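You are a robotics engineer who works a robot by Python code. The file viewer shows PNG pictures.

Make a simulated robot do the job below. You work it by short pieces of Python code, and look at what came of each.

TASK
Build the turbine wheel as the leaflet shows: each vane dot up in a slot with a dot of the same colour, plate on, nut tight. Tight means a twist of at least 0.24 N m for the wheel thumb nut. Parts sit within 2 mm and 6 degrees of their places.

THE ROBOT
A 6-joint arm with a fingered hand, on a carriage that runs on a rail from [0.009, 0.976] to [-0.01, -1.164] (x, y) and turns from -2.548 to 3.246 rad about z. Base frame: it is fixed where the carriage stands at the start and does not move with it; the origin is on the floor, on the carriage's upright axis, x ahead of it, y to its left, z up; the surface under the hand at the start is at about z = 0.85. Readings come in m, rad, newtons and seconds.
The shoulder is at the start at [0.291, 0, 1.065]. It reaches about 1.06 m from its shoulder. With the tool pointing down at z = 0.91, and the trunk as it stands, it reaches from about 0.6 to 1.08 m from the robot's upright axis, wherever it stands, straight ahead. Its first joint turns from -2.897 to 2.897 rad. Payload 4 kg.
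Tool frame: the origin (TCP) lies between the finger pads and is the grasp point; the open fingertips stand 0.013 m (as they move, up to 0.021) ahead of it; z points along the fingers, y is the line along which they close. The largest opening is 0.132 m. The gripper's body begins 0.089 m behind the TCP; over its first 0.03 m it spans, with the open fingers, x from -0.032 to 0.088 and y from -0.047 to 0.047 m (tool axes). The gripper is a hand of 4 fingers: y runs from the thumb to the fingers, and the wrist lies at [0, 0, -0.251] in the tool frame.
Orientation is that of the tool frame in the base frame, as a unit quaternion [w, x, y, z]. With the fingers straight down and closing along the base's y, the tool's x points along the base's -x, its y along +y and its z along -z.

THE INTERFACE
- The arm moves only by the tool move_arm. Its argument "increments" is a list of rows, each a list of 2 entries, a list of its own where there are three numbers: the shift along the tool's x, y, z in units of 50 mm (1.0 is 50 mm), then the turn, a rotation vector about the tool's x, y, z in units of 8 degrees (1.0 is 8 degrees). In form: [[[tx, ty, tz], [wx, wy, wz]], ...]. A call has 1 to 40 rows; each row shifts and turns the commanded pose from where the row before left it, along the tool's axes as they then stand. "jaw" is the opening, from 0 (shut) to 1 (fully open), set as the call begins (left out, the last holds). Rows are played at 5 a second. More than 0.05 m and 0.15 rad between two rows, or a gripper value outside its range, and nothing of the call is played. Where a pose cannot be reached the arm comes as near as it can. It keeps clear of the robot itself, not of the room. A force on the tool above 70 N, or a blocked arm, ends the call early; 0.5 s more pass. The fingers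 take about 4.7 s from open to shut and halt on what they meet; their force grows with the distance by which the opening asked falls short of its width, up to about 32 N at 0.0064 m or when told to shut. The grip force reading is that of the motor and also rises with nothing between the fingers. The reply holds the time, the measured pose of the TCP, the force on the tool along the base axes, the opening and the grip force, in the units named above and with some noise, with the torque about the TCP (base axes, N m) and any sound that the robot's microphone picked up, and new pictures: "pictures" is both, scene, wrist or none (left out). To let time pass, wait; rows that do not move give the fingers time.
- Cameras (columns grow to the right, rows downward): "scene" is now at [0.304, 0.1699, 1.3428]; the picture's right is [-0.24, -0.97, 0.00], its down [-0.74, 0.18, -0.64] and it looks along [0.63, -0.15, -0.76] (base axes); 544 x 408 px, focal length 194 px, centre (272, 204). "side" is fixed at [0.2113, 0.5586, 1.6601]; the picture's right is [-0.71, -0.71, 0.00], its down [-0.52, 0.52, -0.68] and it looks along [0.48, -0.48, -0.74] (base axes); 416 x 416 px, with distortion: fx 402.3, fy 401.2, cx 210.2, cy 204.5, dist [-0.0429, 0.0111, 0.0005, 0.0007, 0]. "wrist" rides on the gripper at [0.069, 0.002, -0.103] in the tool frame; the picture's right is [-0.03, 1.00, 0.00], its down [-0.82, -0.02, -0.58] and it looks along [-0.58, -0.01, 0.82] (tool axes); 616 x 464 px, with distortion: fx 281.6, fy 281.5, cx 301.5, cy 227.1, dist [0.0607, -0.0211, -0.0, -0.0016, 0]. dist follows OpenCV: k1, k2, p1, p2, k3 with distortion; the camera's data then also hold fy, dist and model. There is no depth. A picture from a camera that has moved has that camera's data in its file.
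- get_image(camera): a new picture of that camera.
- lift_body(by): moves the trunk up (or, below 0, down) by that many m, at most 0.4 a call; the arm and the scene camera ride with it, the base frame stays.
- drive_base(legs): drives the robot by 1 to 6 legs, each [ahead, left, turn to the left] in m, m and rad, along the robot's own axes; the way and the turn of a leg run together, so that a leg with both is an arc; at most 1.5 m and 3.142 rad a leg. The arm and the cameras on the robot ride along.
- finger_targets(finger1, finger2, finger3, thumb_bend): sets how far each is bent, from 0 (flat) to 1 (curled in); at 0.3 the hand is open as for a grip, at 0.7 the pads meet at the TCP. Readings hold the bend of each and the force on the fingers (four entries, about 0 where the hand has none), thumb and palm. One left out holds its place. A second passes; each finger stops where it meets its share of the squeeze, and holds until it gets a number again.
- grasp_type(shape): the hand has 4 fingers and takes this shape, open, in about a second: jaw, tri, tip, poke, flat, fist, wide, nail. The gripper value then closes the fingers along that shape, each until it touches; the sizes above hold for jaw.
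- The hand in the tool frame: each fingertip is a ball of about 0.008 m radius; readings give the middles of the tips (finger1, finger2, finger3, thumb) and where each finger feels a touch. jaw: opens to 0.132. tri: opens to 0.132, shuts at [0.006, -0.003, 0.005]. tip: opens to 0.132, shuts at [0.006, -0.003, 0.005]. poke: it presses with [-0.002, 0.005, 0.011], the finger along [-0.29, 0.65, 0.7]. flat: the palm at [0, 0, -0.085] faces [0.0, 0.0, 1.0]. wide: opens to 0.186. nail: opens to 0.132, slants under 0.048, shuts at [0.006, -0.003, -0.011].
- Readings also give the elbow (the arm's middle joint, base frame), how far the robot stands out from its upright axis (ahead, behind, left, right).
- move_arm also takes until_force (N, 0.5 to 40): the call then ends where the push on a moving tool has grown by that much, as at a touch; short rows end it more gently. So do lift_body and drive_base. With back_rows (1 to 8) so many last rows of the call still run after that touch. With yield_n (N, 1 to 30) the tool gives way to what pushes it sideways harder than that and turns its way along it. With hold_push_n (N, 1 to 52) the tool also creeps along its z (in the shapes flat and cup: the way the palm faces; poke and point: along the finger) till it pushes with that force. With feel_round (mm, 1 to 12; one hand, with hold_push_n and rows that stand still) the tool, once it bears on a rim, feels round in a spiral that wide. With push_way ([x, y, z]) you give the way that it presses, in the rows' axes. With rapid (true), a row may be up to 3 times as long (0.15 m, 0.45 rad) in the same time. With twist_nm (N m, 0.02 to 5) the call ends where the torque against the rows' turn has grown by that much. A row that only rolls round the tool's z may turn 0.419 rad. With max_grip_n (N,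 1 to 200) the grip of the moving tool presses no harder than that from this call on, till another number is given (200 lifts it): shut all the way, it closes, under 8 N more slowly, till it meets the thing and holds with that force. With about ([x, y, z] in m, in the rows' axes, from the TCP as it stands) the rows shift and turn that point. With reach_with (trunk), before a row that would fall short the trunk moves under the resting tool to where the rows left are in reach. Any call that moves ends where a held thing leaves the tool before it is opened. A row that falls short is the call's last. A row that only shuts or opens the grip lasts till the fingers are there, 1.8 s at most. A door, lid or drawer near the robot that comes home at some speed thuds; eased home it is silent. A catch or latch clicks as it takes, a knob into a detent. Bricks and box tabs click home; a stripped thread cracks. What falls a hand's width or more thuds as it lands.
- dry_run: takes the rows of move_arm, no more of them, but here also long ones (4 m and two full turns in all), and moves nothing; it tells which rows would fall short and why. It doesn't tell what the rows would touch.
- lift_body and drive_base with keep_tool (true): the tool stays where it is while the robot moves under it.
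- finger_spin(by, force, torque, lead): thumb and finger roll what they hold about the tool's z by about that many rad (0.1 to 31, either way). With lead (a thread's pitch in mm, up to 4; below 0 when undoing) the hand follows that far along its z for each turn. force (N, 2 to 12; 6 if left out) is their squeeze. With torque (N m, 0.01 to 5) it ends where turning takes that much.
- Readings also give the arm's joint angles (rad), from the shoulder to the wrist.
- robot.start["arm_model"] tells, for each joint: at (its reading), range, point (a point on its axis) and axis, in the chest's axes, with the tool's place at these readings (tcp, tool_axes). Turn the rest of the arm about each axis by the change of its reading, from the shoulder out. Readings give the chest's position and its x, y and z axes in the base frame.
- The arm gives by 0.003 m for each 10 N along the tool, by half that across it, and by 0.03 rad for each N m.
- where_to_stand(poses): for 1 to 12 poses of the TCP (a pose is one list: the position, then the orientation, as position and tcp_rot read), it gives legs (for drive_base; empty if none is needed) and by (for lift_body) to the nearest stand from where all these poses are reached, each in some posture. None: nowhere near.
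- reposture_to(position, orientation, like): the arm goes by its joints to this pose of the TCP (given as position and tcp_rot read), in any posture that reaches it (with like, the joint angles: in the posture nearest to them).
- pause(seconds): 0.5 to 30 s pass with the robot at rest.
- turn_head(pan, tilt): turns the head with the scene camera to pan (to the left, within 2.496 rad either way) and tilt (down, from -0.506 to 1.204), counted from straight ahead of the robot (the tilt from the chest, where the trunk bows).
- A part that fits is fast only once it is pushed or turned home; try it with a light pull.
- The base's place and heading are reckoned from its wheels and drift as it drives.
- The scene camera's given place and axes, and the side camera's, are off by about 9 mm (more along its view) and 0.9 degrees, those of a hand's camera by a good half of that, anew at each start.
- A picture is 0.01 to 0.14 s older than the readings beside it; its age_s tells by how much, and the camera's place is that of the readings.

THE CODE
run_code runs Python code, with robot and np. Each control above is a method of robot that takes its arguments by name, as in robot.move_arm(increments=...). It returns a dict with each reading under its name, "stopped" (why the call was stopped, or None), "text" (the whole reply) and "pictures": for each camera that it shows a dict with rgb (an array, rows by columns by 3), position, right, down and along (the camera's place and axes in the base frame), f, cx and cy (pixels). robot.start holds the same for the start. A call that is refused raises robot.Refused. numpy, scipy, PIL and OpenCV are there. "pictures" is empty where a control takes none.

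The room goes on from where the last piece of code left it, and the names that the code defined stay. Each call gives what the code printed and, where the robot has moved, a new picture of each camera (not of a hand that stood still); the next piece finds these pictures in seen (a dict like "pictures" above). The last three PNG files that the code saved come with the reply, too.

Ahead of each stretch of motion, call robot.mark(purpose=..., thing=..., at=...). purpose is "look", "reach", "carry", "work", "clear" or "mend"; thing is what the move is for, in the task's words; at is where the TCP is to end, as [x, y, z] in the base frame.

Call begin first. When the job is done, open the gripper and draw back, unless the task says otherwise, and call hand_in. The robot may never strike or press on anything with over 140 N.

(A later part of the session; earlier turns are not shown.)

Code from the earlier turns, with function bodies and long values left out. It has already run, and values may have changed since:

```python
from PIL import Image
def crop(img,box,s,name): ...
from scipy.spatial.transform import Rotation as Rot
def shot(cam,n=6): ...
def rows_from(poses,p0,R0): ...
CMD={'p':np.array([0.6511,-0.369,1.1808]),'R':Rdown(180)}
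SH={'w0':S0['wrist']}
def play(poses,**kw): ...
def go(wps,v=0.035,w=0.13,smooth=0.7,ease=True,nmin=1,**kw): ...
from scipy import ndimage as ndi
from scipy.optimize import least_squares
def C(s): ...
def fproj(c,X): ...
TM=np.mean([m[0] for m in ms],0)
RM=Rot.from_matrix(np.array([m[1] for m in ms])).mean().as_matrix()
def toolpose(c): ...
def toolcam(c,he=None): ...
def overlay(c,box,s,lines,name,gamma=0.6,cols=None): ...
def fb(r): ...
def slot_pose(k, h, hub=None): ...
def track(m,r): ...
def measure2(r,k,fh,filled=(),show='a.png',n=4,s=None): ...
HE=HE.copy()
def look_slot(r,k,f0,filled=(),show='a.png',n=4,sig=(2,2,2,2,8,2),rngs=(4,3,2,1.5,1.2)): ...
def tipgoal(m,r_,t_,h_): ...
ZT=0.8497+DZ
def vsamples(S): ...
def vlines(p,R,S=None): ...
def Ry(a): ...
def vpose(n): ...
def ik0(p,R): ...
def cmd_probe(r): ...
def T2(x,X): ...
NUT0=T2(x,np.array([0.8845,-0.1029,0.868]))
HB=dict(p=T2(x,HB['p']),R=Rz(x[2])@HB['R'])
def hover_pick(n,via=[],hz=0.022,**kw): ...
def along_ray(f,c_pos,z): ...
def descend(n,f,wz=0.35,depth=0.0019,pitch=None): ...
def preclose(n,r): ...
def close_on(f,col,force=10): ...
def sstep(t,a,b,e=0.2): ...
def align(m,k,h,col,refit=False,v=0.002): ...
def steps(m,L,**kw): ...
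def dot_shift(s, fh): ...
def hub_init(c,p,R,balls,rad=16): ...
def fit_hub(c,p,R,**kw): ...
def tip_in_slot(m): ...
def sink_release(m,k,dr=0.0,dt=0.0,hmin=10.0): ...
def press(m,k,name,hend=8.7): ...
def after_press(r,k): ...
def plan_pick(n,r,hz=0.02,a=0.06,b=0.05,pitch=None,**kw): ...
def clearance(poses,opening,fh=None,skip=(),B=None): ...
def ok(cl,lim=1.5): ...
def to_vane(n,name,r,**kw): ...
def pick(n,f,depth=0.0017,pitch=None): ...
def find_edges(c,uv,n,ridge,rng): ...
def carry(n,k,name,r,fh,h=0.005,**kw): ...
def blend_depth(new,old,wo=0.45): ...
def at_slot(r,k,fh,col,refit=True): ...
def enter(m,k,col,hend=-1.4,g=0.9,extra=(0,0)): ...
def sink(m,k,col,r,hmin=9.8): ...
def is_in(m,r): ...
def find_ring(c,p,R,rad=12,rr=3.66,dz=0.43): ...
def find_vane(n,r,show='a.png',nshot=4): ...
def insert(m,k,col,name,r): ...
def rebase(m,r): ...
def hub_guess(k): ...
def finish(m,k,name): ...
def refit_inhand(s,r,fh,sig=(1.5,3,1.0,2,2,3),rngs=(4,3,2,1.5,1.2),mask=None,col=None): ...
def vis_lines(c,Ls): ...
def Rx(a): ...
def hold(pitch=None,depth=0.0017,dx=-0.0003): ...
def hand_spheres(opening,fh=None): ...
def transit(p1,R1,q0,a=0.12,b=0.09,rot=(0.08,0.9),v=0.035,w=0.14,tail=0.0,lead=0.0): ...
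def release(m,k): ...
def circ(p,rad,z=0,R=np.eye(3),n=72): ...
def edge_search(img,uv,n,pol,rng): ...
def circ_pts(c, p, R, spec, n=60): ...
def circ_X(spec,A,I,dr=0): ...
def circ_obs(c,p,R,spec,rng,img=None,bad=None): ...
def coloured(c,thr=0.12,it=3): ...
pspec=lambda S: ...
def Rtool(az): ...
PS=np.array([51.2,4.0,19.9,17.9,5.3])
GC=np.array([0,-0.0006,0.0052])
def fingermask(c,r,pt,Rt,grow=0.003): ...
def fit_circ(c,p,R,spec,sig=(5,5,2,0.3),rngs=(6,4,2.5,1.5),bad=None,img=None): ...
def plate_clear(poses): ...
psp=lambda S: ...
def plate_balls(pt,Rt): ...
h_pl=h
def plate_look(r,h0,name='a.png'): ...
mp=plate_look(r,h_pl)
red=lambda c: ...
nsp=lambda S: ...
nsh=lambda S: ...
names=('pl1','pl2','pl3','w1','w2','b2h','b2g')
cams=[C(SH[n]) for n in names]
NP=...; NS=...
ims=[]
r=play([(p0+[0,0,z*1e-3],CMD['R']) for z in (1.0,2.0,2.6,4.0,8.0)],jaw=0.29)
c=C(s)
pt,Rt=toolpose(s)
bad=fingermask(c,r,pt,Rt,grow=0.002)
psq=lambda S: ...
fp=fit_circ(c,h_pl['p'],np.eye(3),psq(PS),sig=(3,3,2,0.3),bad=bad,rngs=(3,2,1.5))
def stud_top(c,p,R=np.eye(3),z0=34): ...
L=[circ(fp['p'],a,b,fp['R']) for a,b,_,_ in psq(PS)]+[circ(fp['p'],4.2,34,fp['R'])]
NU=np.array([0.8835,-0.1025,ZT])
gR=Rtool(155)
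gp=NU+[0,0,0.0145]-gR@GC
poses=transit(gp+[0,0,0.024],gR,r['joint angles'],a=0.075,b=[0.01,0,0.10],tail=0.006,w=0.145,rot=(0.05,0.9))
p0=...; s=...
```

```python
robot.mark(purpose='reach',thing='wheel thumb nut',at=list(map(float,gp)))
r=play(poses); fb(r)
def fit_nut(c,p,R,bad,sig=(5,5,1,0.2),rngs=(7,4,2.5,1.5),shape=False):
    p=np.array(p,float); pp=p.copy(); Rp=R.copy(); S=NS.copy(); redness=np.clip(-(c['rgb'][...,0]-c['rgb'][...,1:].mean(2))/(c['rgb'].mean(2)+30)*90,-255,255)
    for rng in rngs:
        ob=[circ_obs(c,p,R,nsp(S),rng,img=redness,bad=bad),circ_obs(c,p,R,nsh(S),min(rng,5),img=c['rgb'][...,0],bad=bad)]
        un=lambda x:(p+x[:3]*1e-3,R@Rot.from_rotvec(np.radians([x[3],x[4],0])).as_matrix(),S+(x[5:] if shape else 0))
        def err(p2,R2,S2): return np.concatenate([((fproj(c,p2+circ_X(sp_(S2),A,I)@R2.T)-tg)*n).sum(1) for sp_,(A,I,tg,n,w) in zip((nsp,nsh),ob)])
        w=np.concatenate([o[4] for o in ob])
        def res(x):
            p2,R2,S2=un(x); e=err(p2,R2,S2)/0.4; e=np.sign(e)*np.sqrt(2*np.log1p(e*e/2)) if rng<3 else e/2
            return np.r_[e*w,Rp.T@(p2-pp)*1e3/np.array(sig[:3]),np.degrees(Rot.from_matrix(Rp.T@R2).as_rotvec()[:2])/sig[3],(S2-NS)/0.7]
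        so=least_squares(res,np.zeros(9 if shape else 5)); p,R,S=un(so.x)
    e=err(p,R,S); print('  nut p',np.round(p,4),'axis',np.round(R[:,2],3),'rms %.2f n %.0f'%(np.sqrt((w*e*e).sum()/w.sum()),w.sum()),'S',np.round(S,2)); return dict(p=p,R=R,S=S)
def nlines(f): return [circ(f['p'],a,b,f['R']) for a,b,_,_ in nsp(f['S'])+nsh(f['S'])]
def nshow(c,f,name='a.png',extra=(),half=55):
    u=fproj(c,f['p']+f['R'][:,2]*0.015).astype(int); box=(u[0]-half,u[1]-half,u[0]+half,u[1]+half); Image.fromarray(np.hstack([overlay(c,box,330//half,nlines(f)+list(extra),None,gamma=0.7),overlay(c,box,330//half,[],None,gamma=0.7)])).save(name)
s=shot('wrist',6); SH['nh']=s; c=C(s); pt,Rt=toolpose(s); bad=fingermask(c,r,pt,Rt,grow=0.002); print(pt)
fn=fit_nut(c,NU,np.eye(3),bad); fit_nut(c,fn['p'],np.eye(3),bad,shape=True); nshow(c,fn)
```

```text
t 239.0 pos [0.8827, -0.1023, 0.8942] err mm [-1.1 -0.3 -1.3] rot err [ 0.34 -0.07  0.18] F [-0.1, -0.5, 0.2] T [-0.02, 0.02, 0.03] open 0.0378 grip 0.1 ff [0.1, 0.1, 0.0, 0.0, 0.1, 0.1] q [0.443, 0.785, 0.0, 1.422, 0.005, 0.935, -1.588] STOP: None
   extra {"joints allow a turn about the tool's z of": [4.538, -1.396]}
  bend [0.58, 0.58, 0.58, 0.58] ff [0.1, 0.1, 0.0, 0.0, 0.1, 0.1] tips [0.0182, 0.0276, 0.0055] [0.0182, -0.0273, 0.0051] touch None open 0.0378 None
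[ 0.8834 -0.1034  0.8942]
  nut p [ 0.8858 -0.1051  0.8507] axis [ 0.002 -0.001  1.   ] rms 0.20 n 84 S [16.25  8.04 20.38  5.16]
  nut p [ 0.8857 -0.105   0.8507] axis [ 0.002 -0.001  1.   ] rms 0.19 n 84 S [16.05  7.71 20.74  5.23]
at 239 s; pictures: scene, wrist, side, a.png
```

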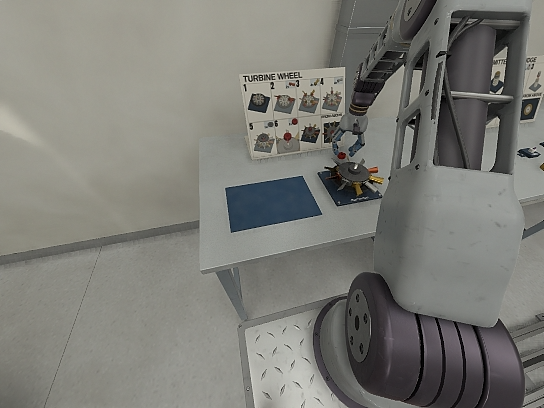

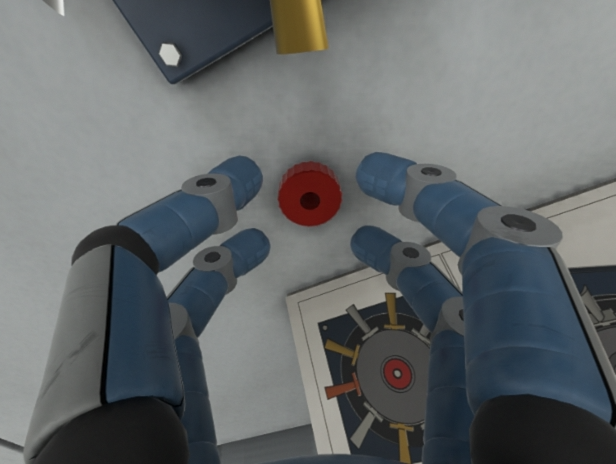

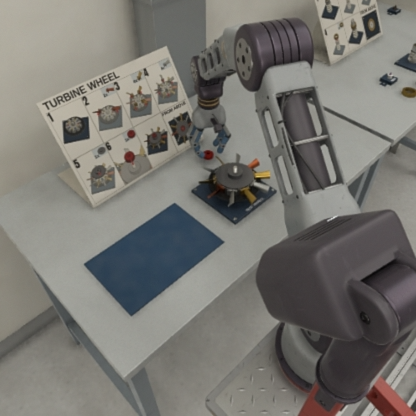

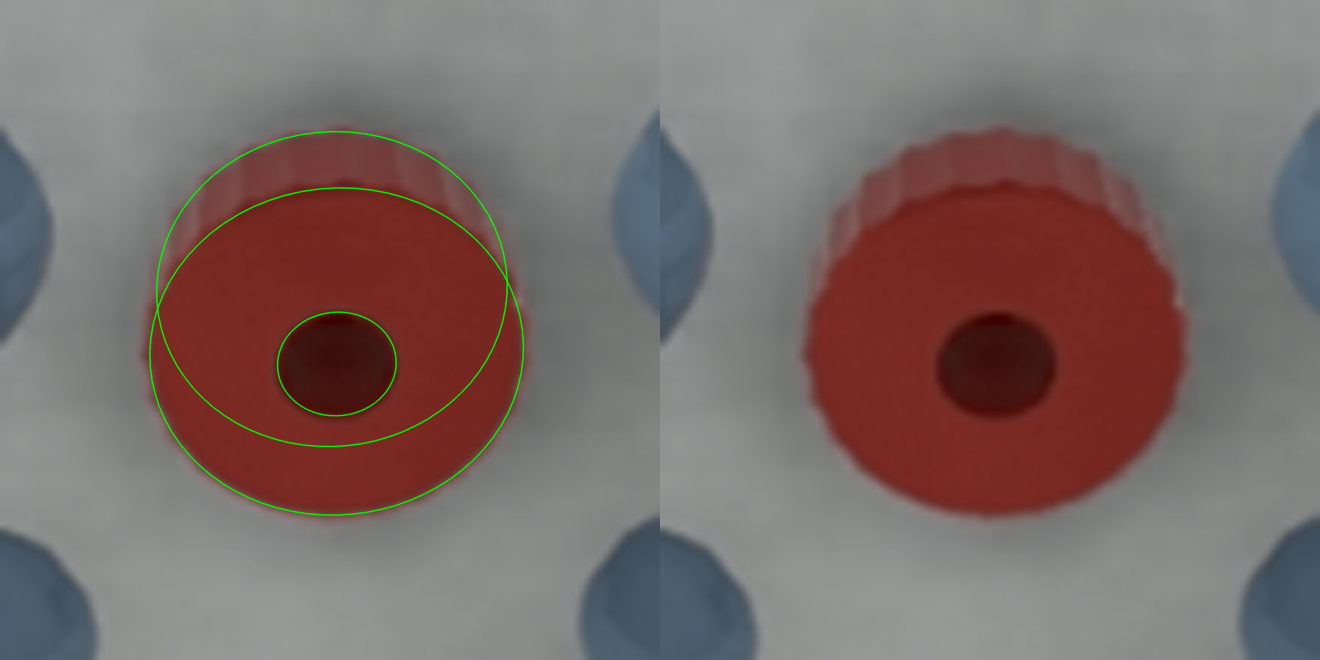

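```python
NS=np.array([16.2,7.9,20.5,5.2])
cam=pt+Rt@(TM+RM@HE[:3]); top=fn['p']+[0,0,0.015]; zt_=0.5*(fn['p'][2]+ZT)+0.015; top=cam+(top-cam)*(zt_-cam[2])/(top[2]-cam[2])
gp=top-[0,0,0.0005]-gR@np.array([0.0003,-0.0011,0.0048]); e=(pt-CMD['p'])*0.4
r=go([(gp-e+[0,0,0.008],gR),(gp-e,gR)],v=0.008,ease=False,smooth=0,jaw=0.21); fb(r)
s=shot('wrist',4); t=toolcam(s); pt,Rt=toolpose(s); bad=fingermask(t,r,np.zeros(3),np.eye(3),grow=0.001)
nh=fit_nut(t,Rt.T@(fn['p']-pt),Rt.T,bad); nshow(t,nh)
```

```text
t 240.3 pos [0.8848, -0.1049, 0.8703] err mm [-1.6 -1.4 -0.7] rot err [ 0.34 -0.07  0.18] F [0.1, -0.8, -0.7] T [0.01, 0.0, 0.0] open 0.0263 grip 0.1 ff [0.1, 0.1, 0.0, 0.0, 0.1, 0.0] q [0.443, 0.822, 0.0, 1.422, 0.005, 0.899, -1.588] STOP: None
   extra {"joints allow a turn about the tool's z of": [4.538, -1.396]}
  bend [0.62, 0.62, 0.62, 0.62] ff [0.1, 0.1, 0.0, 0.0, 0.1, 0.0] tips [0.0179, 0.0208, 0.0045] [0.0175, -0.0217, 0.0055] touch None open 0.0263 None
  nut p [-0.     -0.0003  0.0188] axis [-0.002  0.004 -1.   ] rms 0.23 n 73 S [16.2  7.9 20.5  5.2]
at 240 s; pictures: scene, wrist, side, a.png
```

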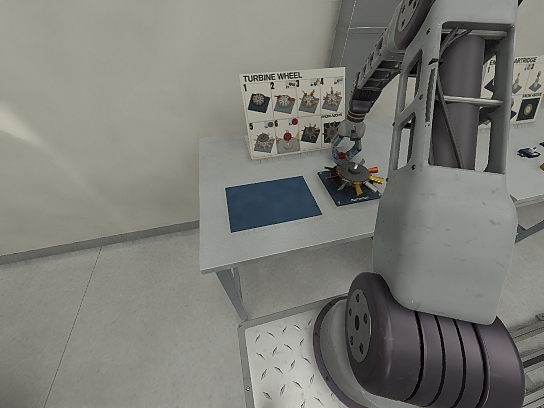

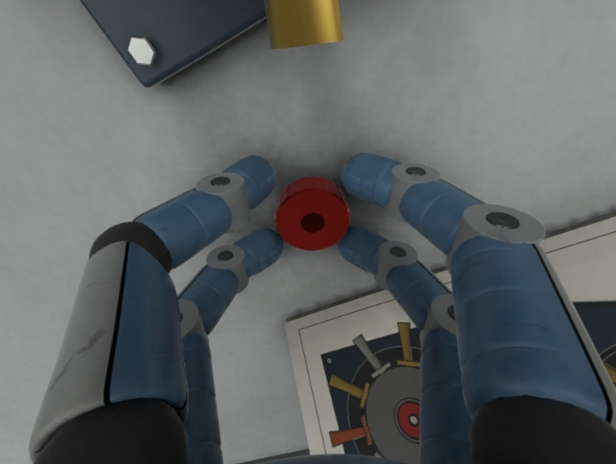

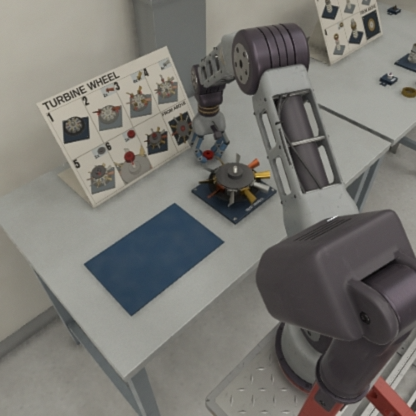

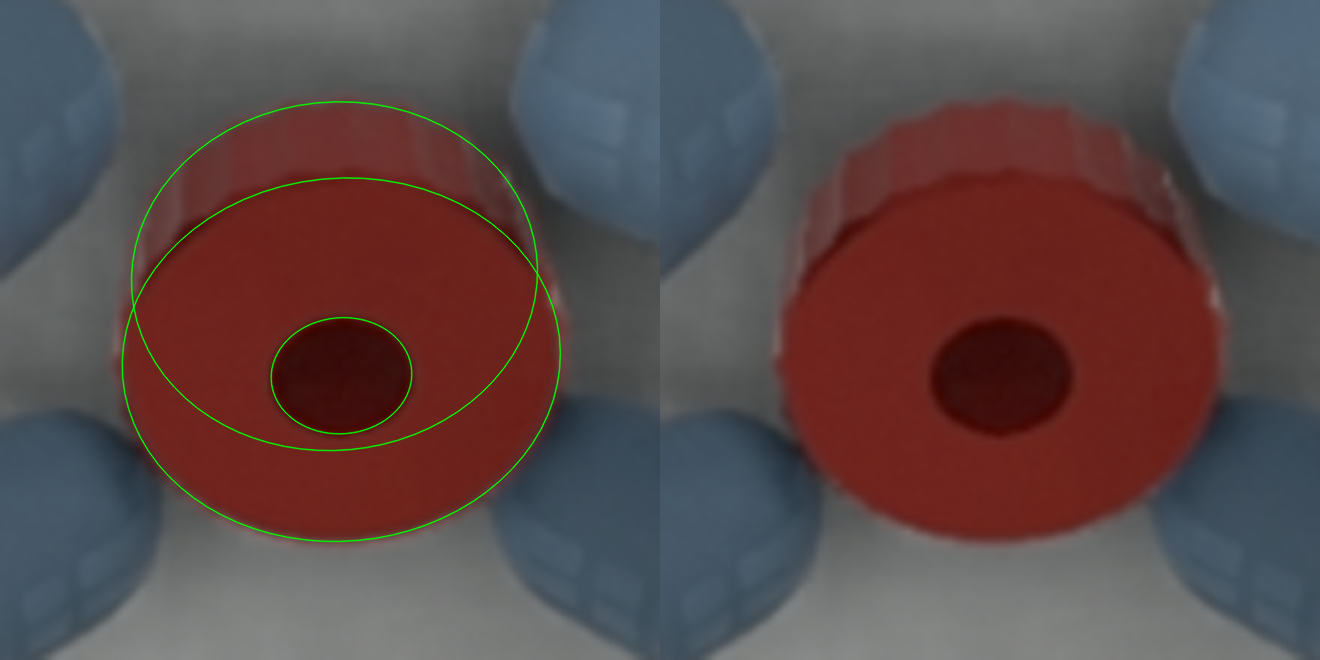

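```python
r=play([(CMD['p'],CMD['R'])]*3,jaw=0.0,max_grip_n=9); fb(r); print(r['fingertips'])
s=shot('wrist',4); t=toolcam(s); pt,Rt=toolpose(s)
bluemask=lambda c,it=3:ndi.binary_dilation((lambda im:(im[...,2]-im[...,0])/(im.mean(2)+25)>0.16)(ndi.gaussian_filter(c['rgb'],(0.7,0.7,0))),iterations=it)
nh=fit_nut(t,nh['p'],nh['R'],bluemask(t),sig=(3,3,0.7,1.5),rngs=(4,2.5,1.5)); nshow(t,nh); SH['ng']=s
```

```text
t 241.8 pos [0.8848, -0.105, 0.87] err mm [-1.6 -1.5 -1. ] rot err [ 0.34 -0.07  0.18] F [-0.3, 0.5, -1.3] T [-0.01, -0.01, 0.0] open 0.0076 grip 7.4 ff [6.7, 8.3, 9.9, 0.0, 7.7, 0.0] q [0.443, 0.822, 0.0, 1.422, 0.005, 0.899, -1.588] STOP: None
   extra {'mean force': [0.06, 0.05, 0.31], 'touch': [[0.0138, 0.006, 0.0032], [-0.0147, 0.0087, 0.0052], [-0.0139, -0.011, 0.0049], [0.0143, -0.0054, 0.0038]], "joints allow a turn about the tool's z of": [4.538, -1.396]}
  bend [0.7, 0.67, 0.66, 0.69] ff [6.7, 8.3, 9.9, 0.0, 7.7, 0.0] tips [0.0181, 0.0095, 0.0039] [0.0207, -0.0064, 0.0045] touch [[0.0138, 0.006, 0.0032], [-0.0147, 0.0087, 0.0052], [-0.0139, -0.011, 0.0049], [0.0143, -0.0054, 0.0038]] open 0.0076 None
[[0.0181, 0.0095, 0.0039], [-0.0181, 0.014, 0.0052], [-0.0183, -0.0138, 0.0051], [0.0207, -0.0064, 0.0045]]
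  nut p [ 0.0004 -0.002   0.0183] axis [-0.031 -0.003 -1.   ] rms 0.19 n 36 S [16.2  7.9 20.5  5.2]
at 242 s; pictures: scene, wrist, side, a.png
```

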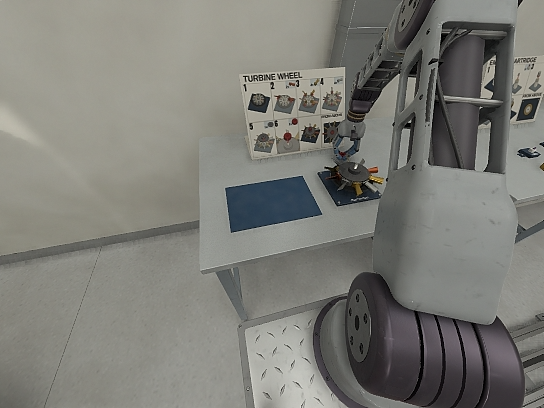

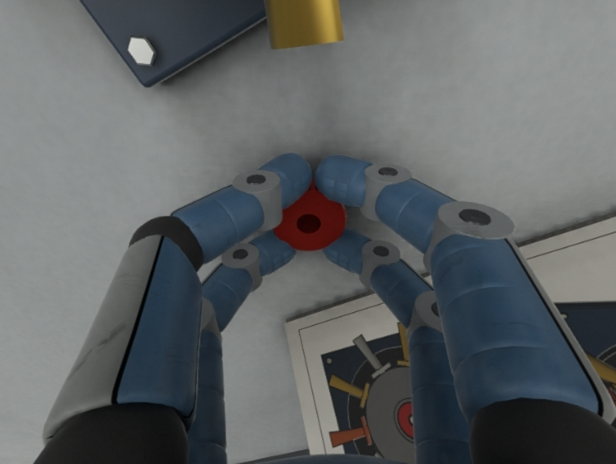

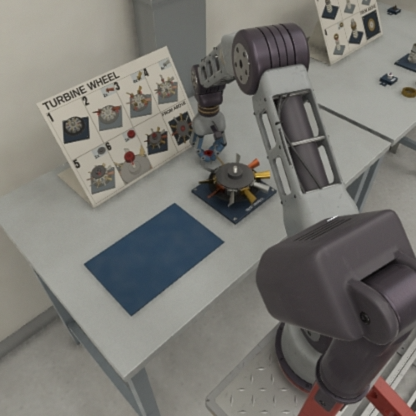

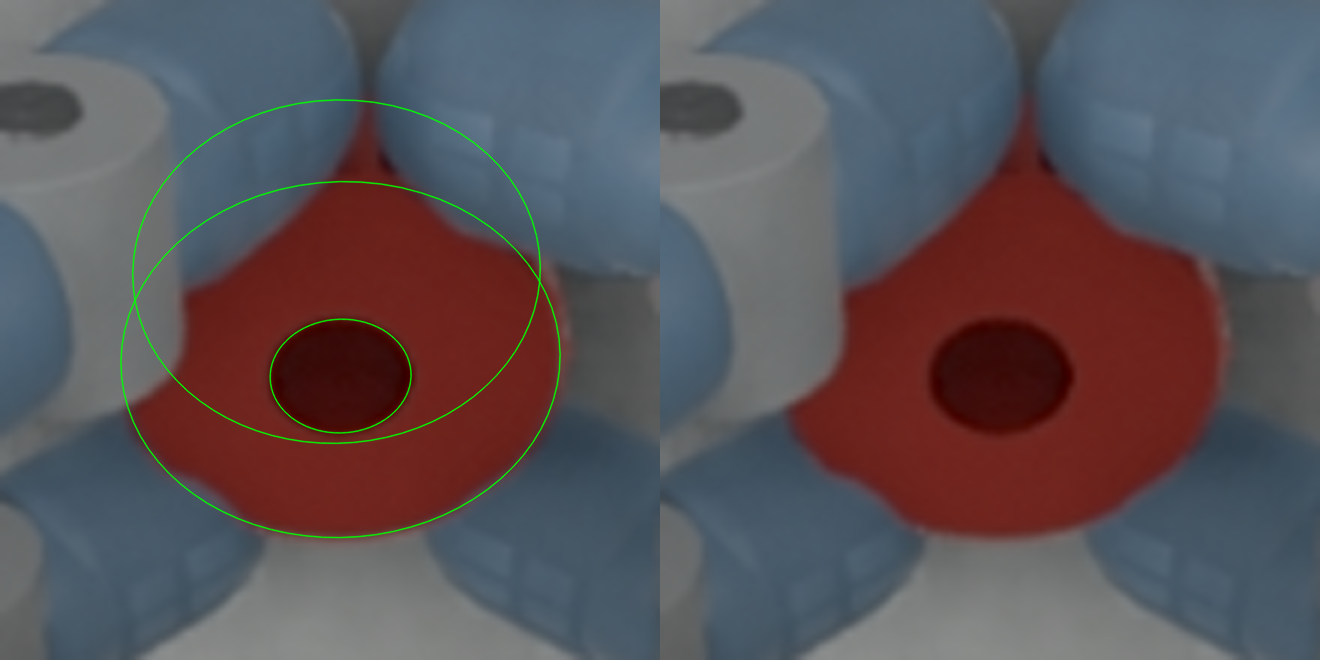

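```python
cams=[toolcam(SH[n]) for n in ('plh','pl3','pl4')]; Z_=[0.0420,0.0202,0.0251]; Rr=[toolpose(SH[n])[1].T for n in ('plh','pl3','pl4')]; PQ=np.array([51.9,4,20.1,17.9]); XY=np.array([[0.0026,0.0003],[0.0004,-0.0014],[0.001,-0.0017]])
psq=lambda S:[(S[0],S[1],1,1),(S[0],S[1],-1,0),(S[2],S[3],1,-1),(S[2],S[3],-1,0)]
for rng in (2,1.5,1.2):
    ob=[circ_obs(c,np.r_[p,z],R_,psq(PQ),rng,bad=bluemask(c)) for c,p,z,R_ in zip(cams,XY,Z_,Rr)]
    def res(x):
        S=[x[0],4,x[1],x[2]]
        return np.concatenate([((fproj(c,np.r_[x[3+2*j:5+2*j],Z_[j]]+circ_X(psq(S),A,I)@Rr[j].T)-tg)*n).sum(1)*w for j,(c,(A,I,tg,n,w)) in enumerate(zip(cams,ob))])
    so=least_squares(res,np.r_[PQ[[0,2,3]],XY.ravel()],loss='soft_l1',f_scale=0.3,x_scale=[1]*3+[1e-3]*6); PQ[[0,2,3]]=so.x[:3]; XY=so.x[3:].reshape(3,2)
print(PQ,XY*1e3,np.sqrt(np.mean(so.fun**2))); print(stud_top(cams[2],np.r_[XY[2],Z_[2]],Rr[2]))
NB=np.array([0.0001,-0.0020,0.0186]); OFF=np.array([0.0012,-0.0023,0]); HM=np.array([0.7293,-0.0503,0.9147])
tR=Rtool(226); tp=HM+tR@OFF+[0,0,0.034+0.006]-tR@NB
poses=transit(tp,tR,r['joint angles'],a=0.115,b=[0.045,-0.015,0.04],lead=0.006,tail=0.004,w=0.145,rot=(0.1,0.9))
B=np.vstack([hand_spheres(0.012),[[0,0,0.0105,0.009]]]); print(clearance(poses,0.012,B=B)); print([clearance([p_],0.012,B=B)['stud'][0] for p_ in poses])
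print(robot.dry_run(increments=rows_from(poses,CMD['p'],CMD['R']))['text'])
```

```text
[51.7421  4.     20.1736 18.4452] [[ 2.7098  0.3709]
 [ 0.4725 -1.449 ]
 [ 1.1191 -1.6863]] 0.2388672744314496
  fit p [ 0.0011 -0.0016 -0.0089] axis [-0.001  0.004 -1.   ] rms 0.24 n 24 sd [0.05 0.05 0.01 0.01 0.01] per circle [(0.23, 24)]
(np.float64(33.93131365633409), np.float64(0.011442789737429782))
 plan rows 17 turn 71 j7 [-2.86 -1.58] j6 min 0.84 max dq 0.14 top z 0.995
{'stud': (3.1, 16), 'hub': (39.1, 16), 'seated': (29.0, (4, 7)), 'leaflet': (45.4, 0)}
[70.6, 72.0, 77.9, 88.1, 100.7, 99.1, 89.5, 77.7, 65.4, 54.0, 44.0, 35.7, 27.2, 14.0, 7.1, 4.7, 3.1]
every row is in reach
fingertips at the last pose, as now bent (base frame): [[0.708, -0.057, 0.969], [0.73, -0.028, 0.968], [0.75, -0.048, 0.968], [0.719, -0.07, 0.969]]
at 242 s; pictures: scene, wrist, side
```

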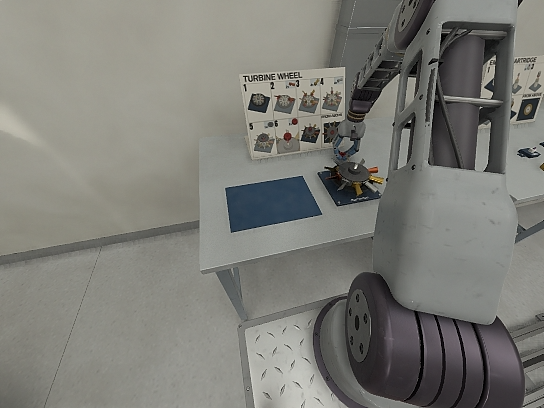

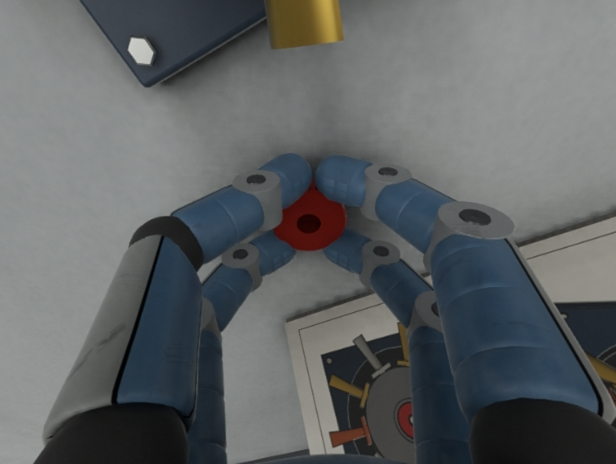

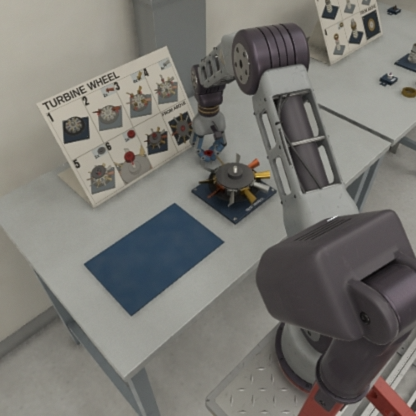

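```python
robot.mark(purpose='carry',thing='wheel thumb nut',at=list(map(float,tp-[0,0,0.008])))
r=play(poses); fb(r); print(r['fingertips'])
def nut_look(r,refit=True,zsig=3):
    global nh
    s=shot('wrist',6); t=toolcam(s); pt,Rt=toolpose(s); bad=bluemask(t)
    if refit: nh=fit_nut(t,nh['p'],nh['R'],bad,sig=(3,3,0.7,1.5),rngs=(4,2.5,1.5))
    im=ndi.gaussian_filter(t['rgb'],(0.7,0.7,0)); u=fproj(t,nh['p']+nh['R'][:,2]*0.015); yy,xx=np.mgrid[:464,:616]
    bad2=fingermask(t,r,np.zeros(3),np.eye(3),grow=0.0015)|(np.hypot(xx-u[0],yy-u[1])<42)
    pp=0.5*(pt+np.array(r['position'])); f=fit_circ(t,Rt.T@(HM-pp)+OFF,Rt.T,psq(PQ),sig=(3,3,zsig,0.2),bad=bad2,rngs=(4,3,2,1.5))
    st=f['p']+f['R'][:,2]*0.034; top=nh['p']+nh['R'][:,2]*NS[2]*1e-3
    print(' stud top in tool',np.round(st*1e3,2),'nut bottom',np.round(nh['p']*1e3,2),'nut top',np.round(top*1e3,2),'plate z by arm %.1f'%((pp[2]-HM[2])*1e3))
    L=[circ(f['p'],a,b,f['R']) for a,b,_,_ in psq(PQ)]+nlines(nh)
    overlay(t,(180,30,440,290),4,L,'a.png',gamma=0.7); return dict(s=s,f=f,st=st,top=top,pt=pt,Rt=Rt)
mn=nut_look(r)
```

```text
t 245.6 pos [0.7278, -0.0525, 0.9737] err mm [-1.  -1.2  0.4] rot err [-0.07  0.47  0.01] F [-0.3, 0.3, 0.3] T [0.0, 0.03, -0.05] open 0.0072 grip 7.4 ff [6.6, 8.3, 9.7, 0.0, 7.7, 0.1] q [0.482, 0.363, 0.0, 1.941, -0.005, 0.843, -2.855] STOP: None
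   extra {'touch': [[0.0136, 0.0067, 0.0049], [-0.0151, 0.0095, 0.0054], [-0.0139, -0.0108, 0.0053], [0.014, -0.005, 0.0034]], "joints allow a turn about the tool's z of": [5.76, 0.0]}
  bend [0.69, 0.67, 0.66, 0.69] ff [6.6, 8.3, 9.7, 0.0, 7.7, 0.1] tips [0.0181, 0.0095, 0.0039] [0.0207, -0.0064, 0.0045] touch [[0.0136, 0.0067, 0.0049], [-0.0151, 0.0095, 0.0054], [-0.0139, -0.0108, 0.0053], [0.014, -0.005, 0.0034]] open 0.0072 None
[[0.0181, 0.0095, 0.0039], [-0.0181, 0.014, 0.0052], [-0.0183, -0.0138, 0.0051], [0.0207, -0.0064, 0.0045]]
  nut p [ 0.0011 -0.0016  0.0176] axis [-0.039 -0.022 -0.999] rms 0.15 n 35 S [16.2  7.9 20.5  5.2]
  fit p [-0.0012 -0.002   0.06  ] axis [ 0.003  0.005 -1.   ] rms 0.36 n 35 sd [0.05 0.06 0.36 0.19 0.19] per circle [(-0.02, 25), (-0.21, 9), (0.0, 0), (0.0, 0)]
 stud top in tool [-1.14 -1.85 26.01] nut bottom [ 1.06 -1.59 17.59] nut top [ 0.26 -2.04 -2.88] plate z by arm 59.6
at 246 s; pictures: scene, wrist, side, a.png
```

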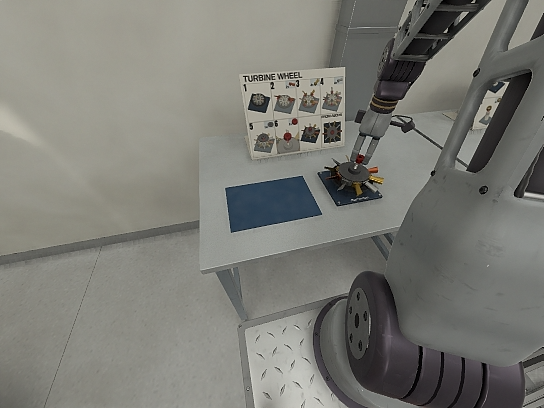

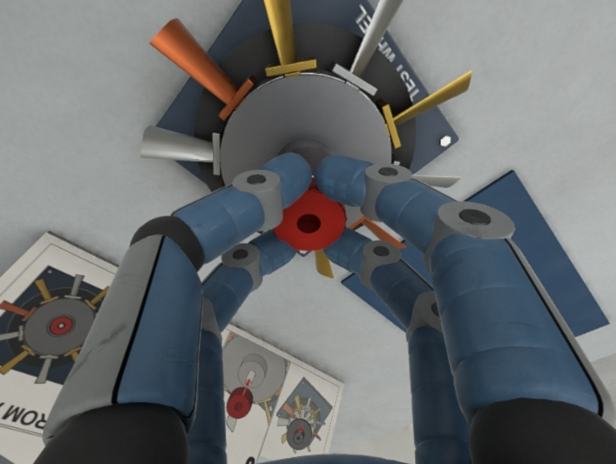

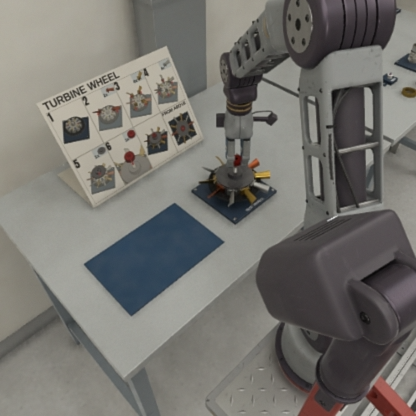

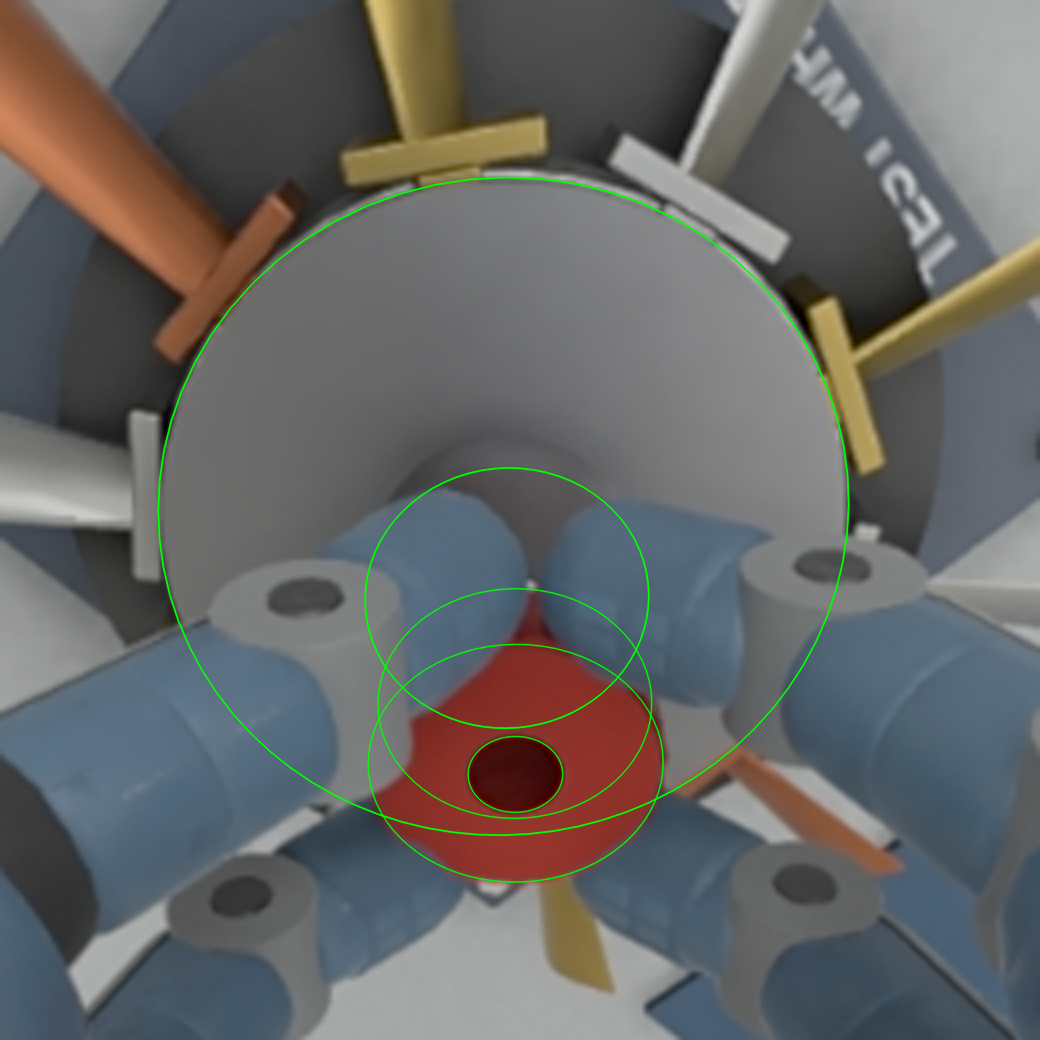

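```python
SH['n1']=mn['s']; d=CMD['R']@np.array([-0.0010,0.0001,0]); p0=CMD['p'].copy()
r=play([(p0+d*w_-[0,0,z*1e-3],CMD['R']) for w_,z in ((0.7,1.5),(1,3.5),(1,5),(1,6.2),(1,7.2),(1,8.2),(1,9.2),(1,10.2),(1,11.2))],until_force=4); fb(r)
if r['stopped']: CMD['p']=cmd_probe(r)
print(CMD['p']); mn=nut_look(r)
s2=shot('side',8); crop(s2['rgb'],(215,135,260,185),16,'b.png')
```

```text
t 247.8 pos [0.7273, -0.0496, 0.9614] err mm [-2.1  0.9 -0.7] rot err [-0.07  0.47  0.01] F [-0.4, 0.7, 0.0] T [0.0, 0.0, 0.03] open 0.0072 grip 7.3 ff [6.7, 8.3, 9.7, 0.1, 7.6, 0.0] q [0.48, 0.38, 0.0, 1.953, -0.005, 0.813, -2.854] STOP: None
   extra {'touch': [[0.0141, 0.0057, 0.0044], [-0.015, 0.0096, 0.0058], [-0.0136, -0.0106, 0.0053], [0.0136, -0.0053, 0.0036]], "joints allow a turn about the tool's z of": [5.76, 0.0]}
  bend [0.7, 0.67, 0.66, 0.69] ff [6.7, 8.3, 9.7, 0.1, 7.6, 0.0] tips [0.0181, 0.0095, 0.0039] [0.0207, -0.0064, 0.0045] touch [[0.0141, 0.0057, 0.0044], [-0.015, 0.0096, 0.0058], [-0.0136, -0.0106, 0.0053], [0.0136, -0.0053, 0.0036]] open 0.0072 None
[ 0.7294 -0.0505  0.9621]
  nut p [ 0.0011 -0.0017  0.0174] axis [-0.031 -0.015 -0.999] rms 0.12 n 35 S [16.2  7.9 20.5  5.2]
  fit p [ 0.0015 -0.0027  0.0493] axis [ 0.002  0.007 -1.   ] rms 0.64 n 33 sd [0.05 0.07 0.3  0.19 0.19] per circle [(-0.2, 22), (0.39, 10), (-0.07, 0), (0.0, 0)]
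 stud top in tool [ 1.59 -2.48 15.31] nut bottom [ 1.08 -1.73 17.36] nut top [ 0.44 -2.05 -3.13] plate z by arm 47.5
at 248 s; pictures: scene, wrist, side, a.png, b.png
```

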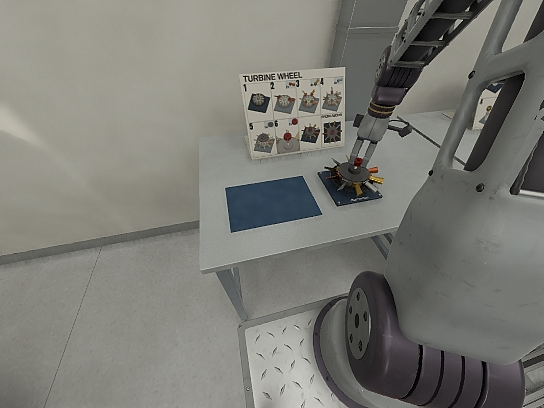

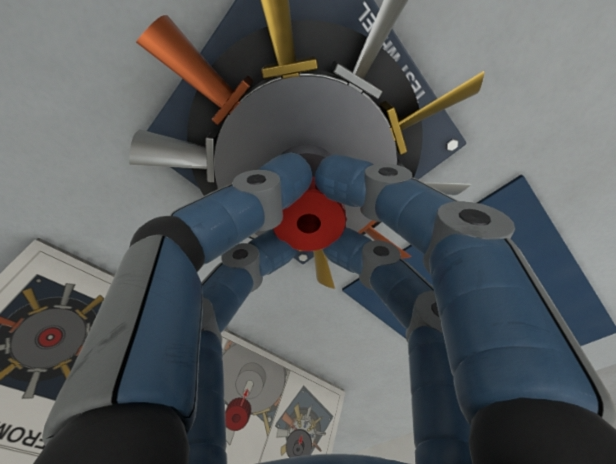

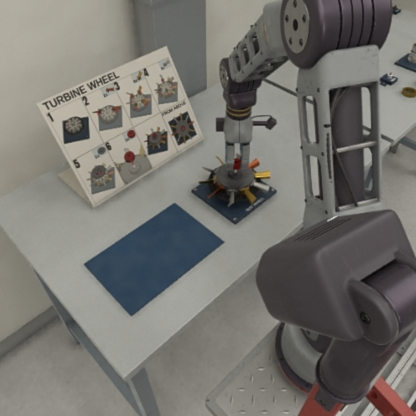

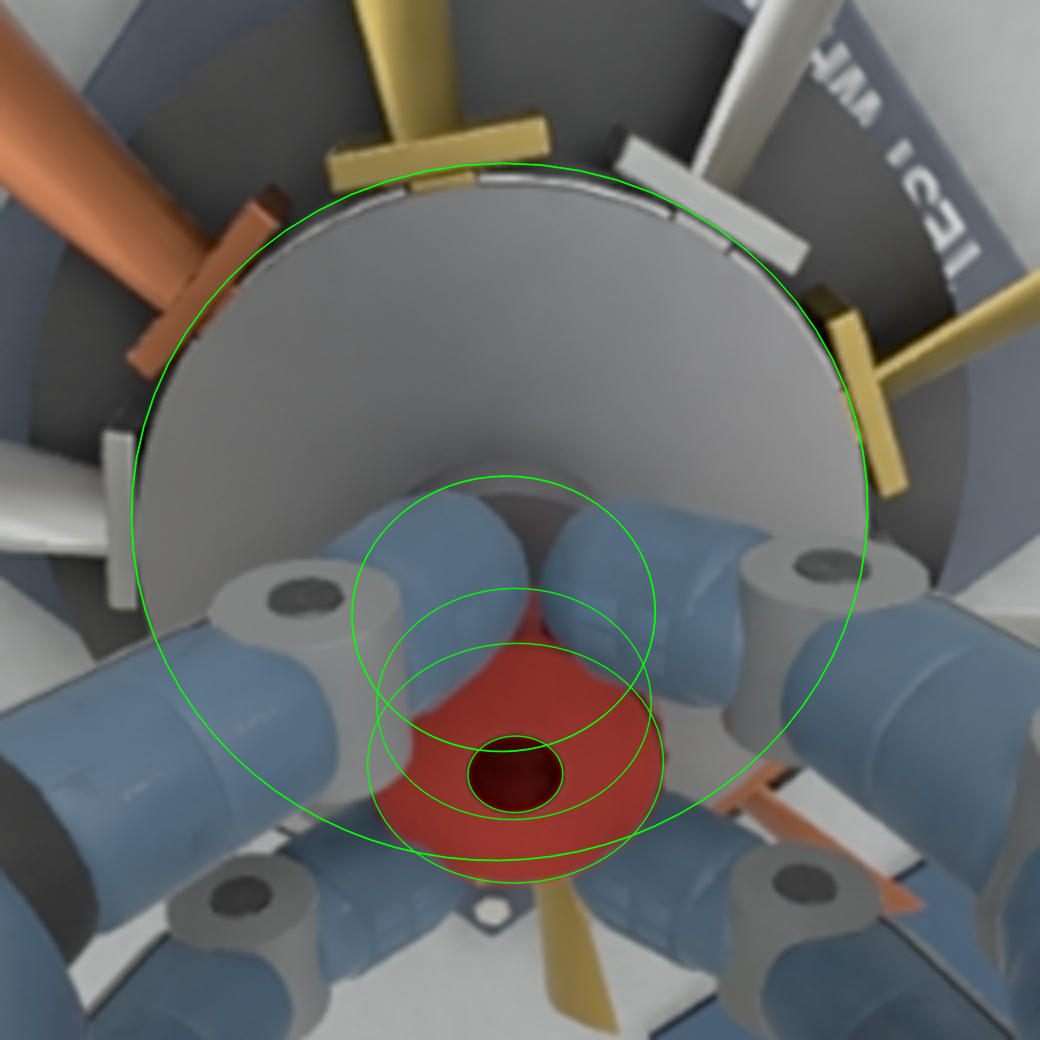

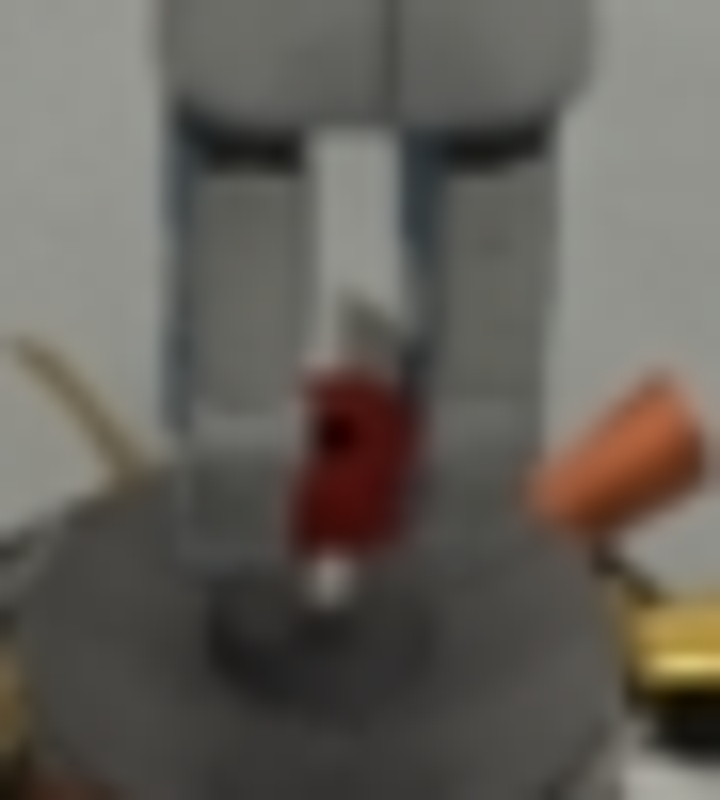

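```python
p0=CMD['p'].copy()
r=play([(p0-[0,0,z*1e-3],CMD['R']) for z in np.arange(1,12.1,1.0)],until_force=3.5); fb(r)
if r['stopped']: CMD['p']=cmd_probe(r)
print(CMD['p']); print(r['text'])
def nut_look(r,refit=True,zsig=1.0,xy=(-0.0005,-0.002)):
    global nh
    s=shot('wrist',6); t=toolcam(s); pt,Rt=toolpose(s); bad=bluemask(t)
    if refit: nh=fit_nut(t,nh['p'],nh['R'],bad,sig=(3,3,0.7,1.5),rngs=(4,2.5,1.5))
    u=fproj(t,nh['p']+nh['R'][:,2]*0.015); yy,xx=np.mgrid[:464,:616]
    bad2=fingermask(t,r,np.zeros(3),np.eye(3),grow=0.0015)|(np.hypot(xx-u[0],yy-u[1])<42)
    pp=0.5*(pt+np.array(r['position'])); f=fit_circ(t,np.r_[xy,pp[2]-HM[2]],Rt.T,psq(PQ),sig=(3,3,zsig,0.2),bad=bad2,rngs=(2.9,2,1.5))
    st=f['p']+f['R'][:,2]*0.034; top=nh['p']+nh['R'][:,2]*NS[2]*1e-3
    print(' stud top in tool',np.round(st*1e3,2),'nut bottom',np.round(nh['p']*1e3,2),'nut top',np.round(top*1e3,2),'px',np.round(fproj(t,top),1),'plate z by arm %.1f'%((pp[2]-HM[2])*1e3))
    L=[circ(f['p'],a,b,f['R']) for a,b,_,_ in psq(PQ)]+nlines(nh)
    overlay(t,(180,30,440,290),4,L,'a.png',gamma=0.7); return dict(s=s,f=f,st=st,top=top,pt=pt,Rt=Rt)
mn=nut_look(r)
```

```text
t 249.9 pos [0.7283, -0.0506, 0.9551] err mm [-1.1 -0.1  5. ] rot err [0.08 0.41 0.01] F [0.5, -0.3, -0.8] T [0.05, -0.04, 0.05] open 0.0067 grip 9.4 ff [8.0, 9.4, 11.1, 0.0, 8.4, 0.0] q [0.48, 0.389, 0.0, 1.958, -0.002, 0.799, -2.855] STOP: stopped in row 8: the force on the tool changed by as much as was asked; the commanded pose now lies on the row's line, as far along as the tool got
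   extra {'touch': [[0.014, 0.0063, 0.0039], [-0.0159, 0.0092, 0.0051], [-0.0143, -0.0105, 0.0056], [0.0144, -0.005, 0.0035]], "joints allow a turn about the tool's z of": [5.76, 0.0], 'stopped in row 8': "the force on the tool changed by as much as was asked; the commanded pose now lies on the row's line, as far along as the tool got"}
  bend [0.69, 0.67, 0.67, 0.7] ff [8.0, 9.4, 11.1, 0.0, 8.4, 0.0] tips [0.0181, 0.0095, 0.0039] [0.0207, -0.0064, 0.0045] touch [[0.014, 0.0063, 0.0039], [-0.0159, 0.0092, 0.0051], [-0.0143, -0.0105, 0.0056], [0.0144, -0.005, 0.0035]] open 0.0067 stopped in row 8: the force on the tool changed by as much as was asked; the commanded pose now lies on the row's line, as far along as the tool got
[ 0.7284 -0.0503  0.9553]
clock: 249.9
position: [0.7283, -0.0506, 0.9551]
tcp_rot: [-0.003, -0.391, 0.921, 0.002]
contact_force: [0.5, -0.3, -0.8]
ft_torque: [0.05, -0.04, 0.05]
opening: 0.0067
grip_force: 9.4
shape: tip
bend: [0.69, 0.67, 0.67, 0.7]
finger forces: [8.0, 9.4, 11.1, 0.0, 8.4, 0.0]
fingertips: [[0.0181, 0.0095, 0.0039], [-0.0181, 0.014, 0.0052], [-0.0183, -0.0138, 0.0051], [0.0207, -0.0064, 0.0045]]
touch: [[0.014, 0.0063, 0.0039], [-0.0159, 0.0092, 0.0051], [-0.0143, -0.0105, 0.0056], [0.0144, -0.005, 0.0035]]
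joint angles: [0.48, 0.389, 0.0, 1.958, -0.002, 0.799, -2.855]
elbow: [0.4685, 0.0837, 1.4421]
joints allow a turn about the tool's z of: [5.76, 0.0]
trunk travel left (down, up): [-0.381, 0.248]
robot x, y, heading: [0.0032, 0.1803, -0.001]
stands out: [0.792, 0.3, 1.027, 1.574]
chest position: [0.2913, 0.179, 1.0656]
chest axes: [[1.0, -0.0036, 0.0], [0.0036, 1.0, 0.0], [0.0, 0.0, 1.0]]
head pan, tilt: [-0.237, 0.869]
stopped in row 8: the force on the tool changed by as much as was asked; the commanded pose now lies on the row's line, as far along as the tool got
  nut p [ 0.001  -0.0016  0.0172] axis [-0.02  -0.011 -1.   ] rms 0.12 n 36 S [16.2  7.9 20.5  5.2]
  fit p [-0.     -0.0021  0.0415] axis [ 0.001  0.006 -1.   ] rms 0.38 n 36 sd [0.05 0.06 0.34 0.19 0.19] per circle [(0.03, 28), (-0.2, 7), (0.0, 0), (0.0, 0)]
 stud top in tool [ 0.04 -1.89  7.46] nut bottom [ 1.04 -1.65 17.25] nut top [ 0.64 -1.86 -3.25] px [308.8 223.1] plate z by arm 41.7
at 250 s; pictures: scene, wrist, side, a.png
```

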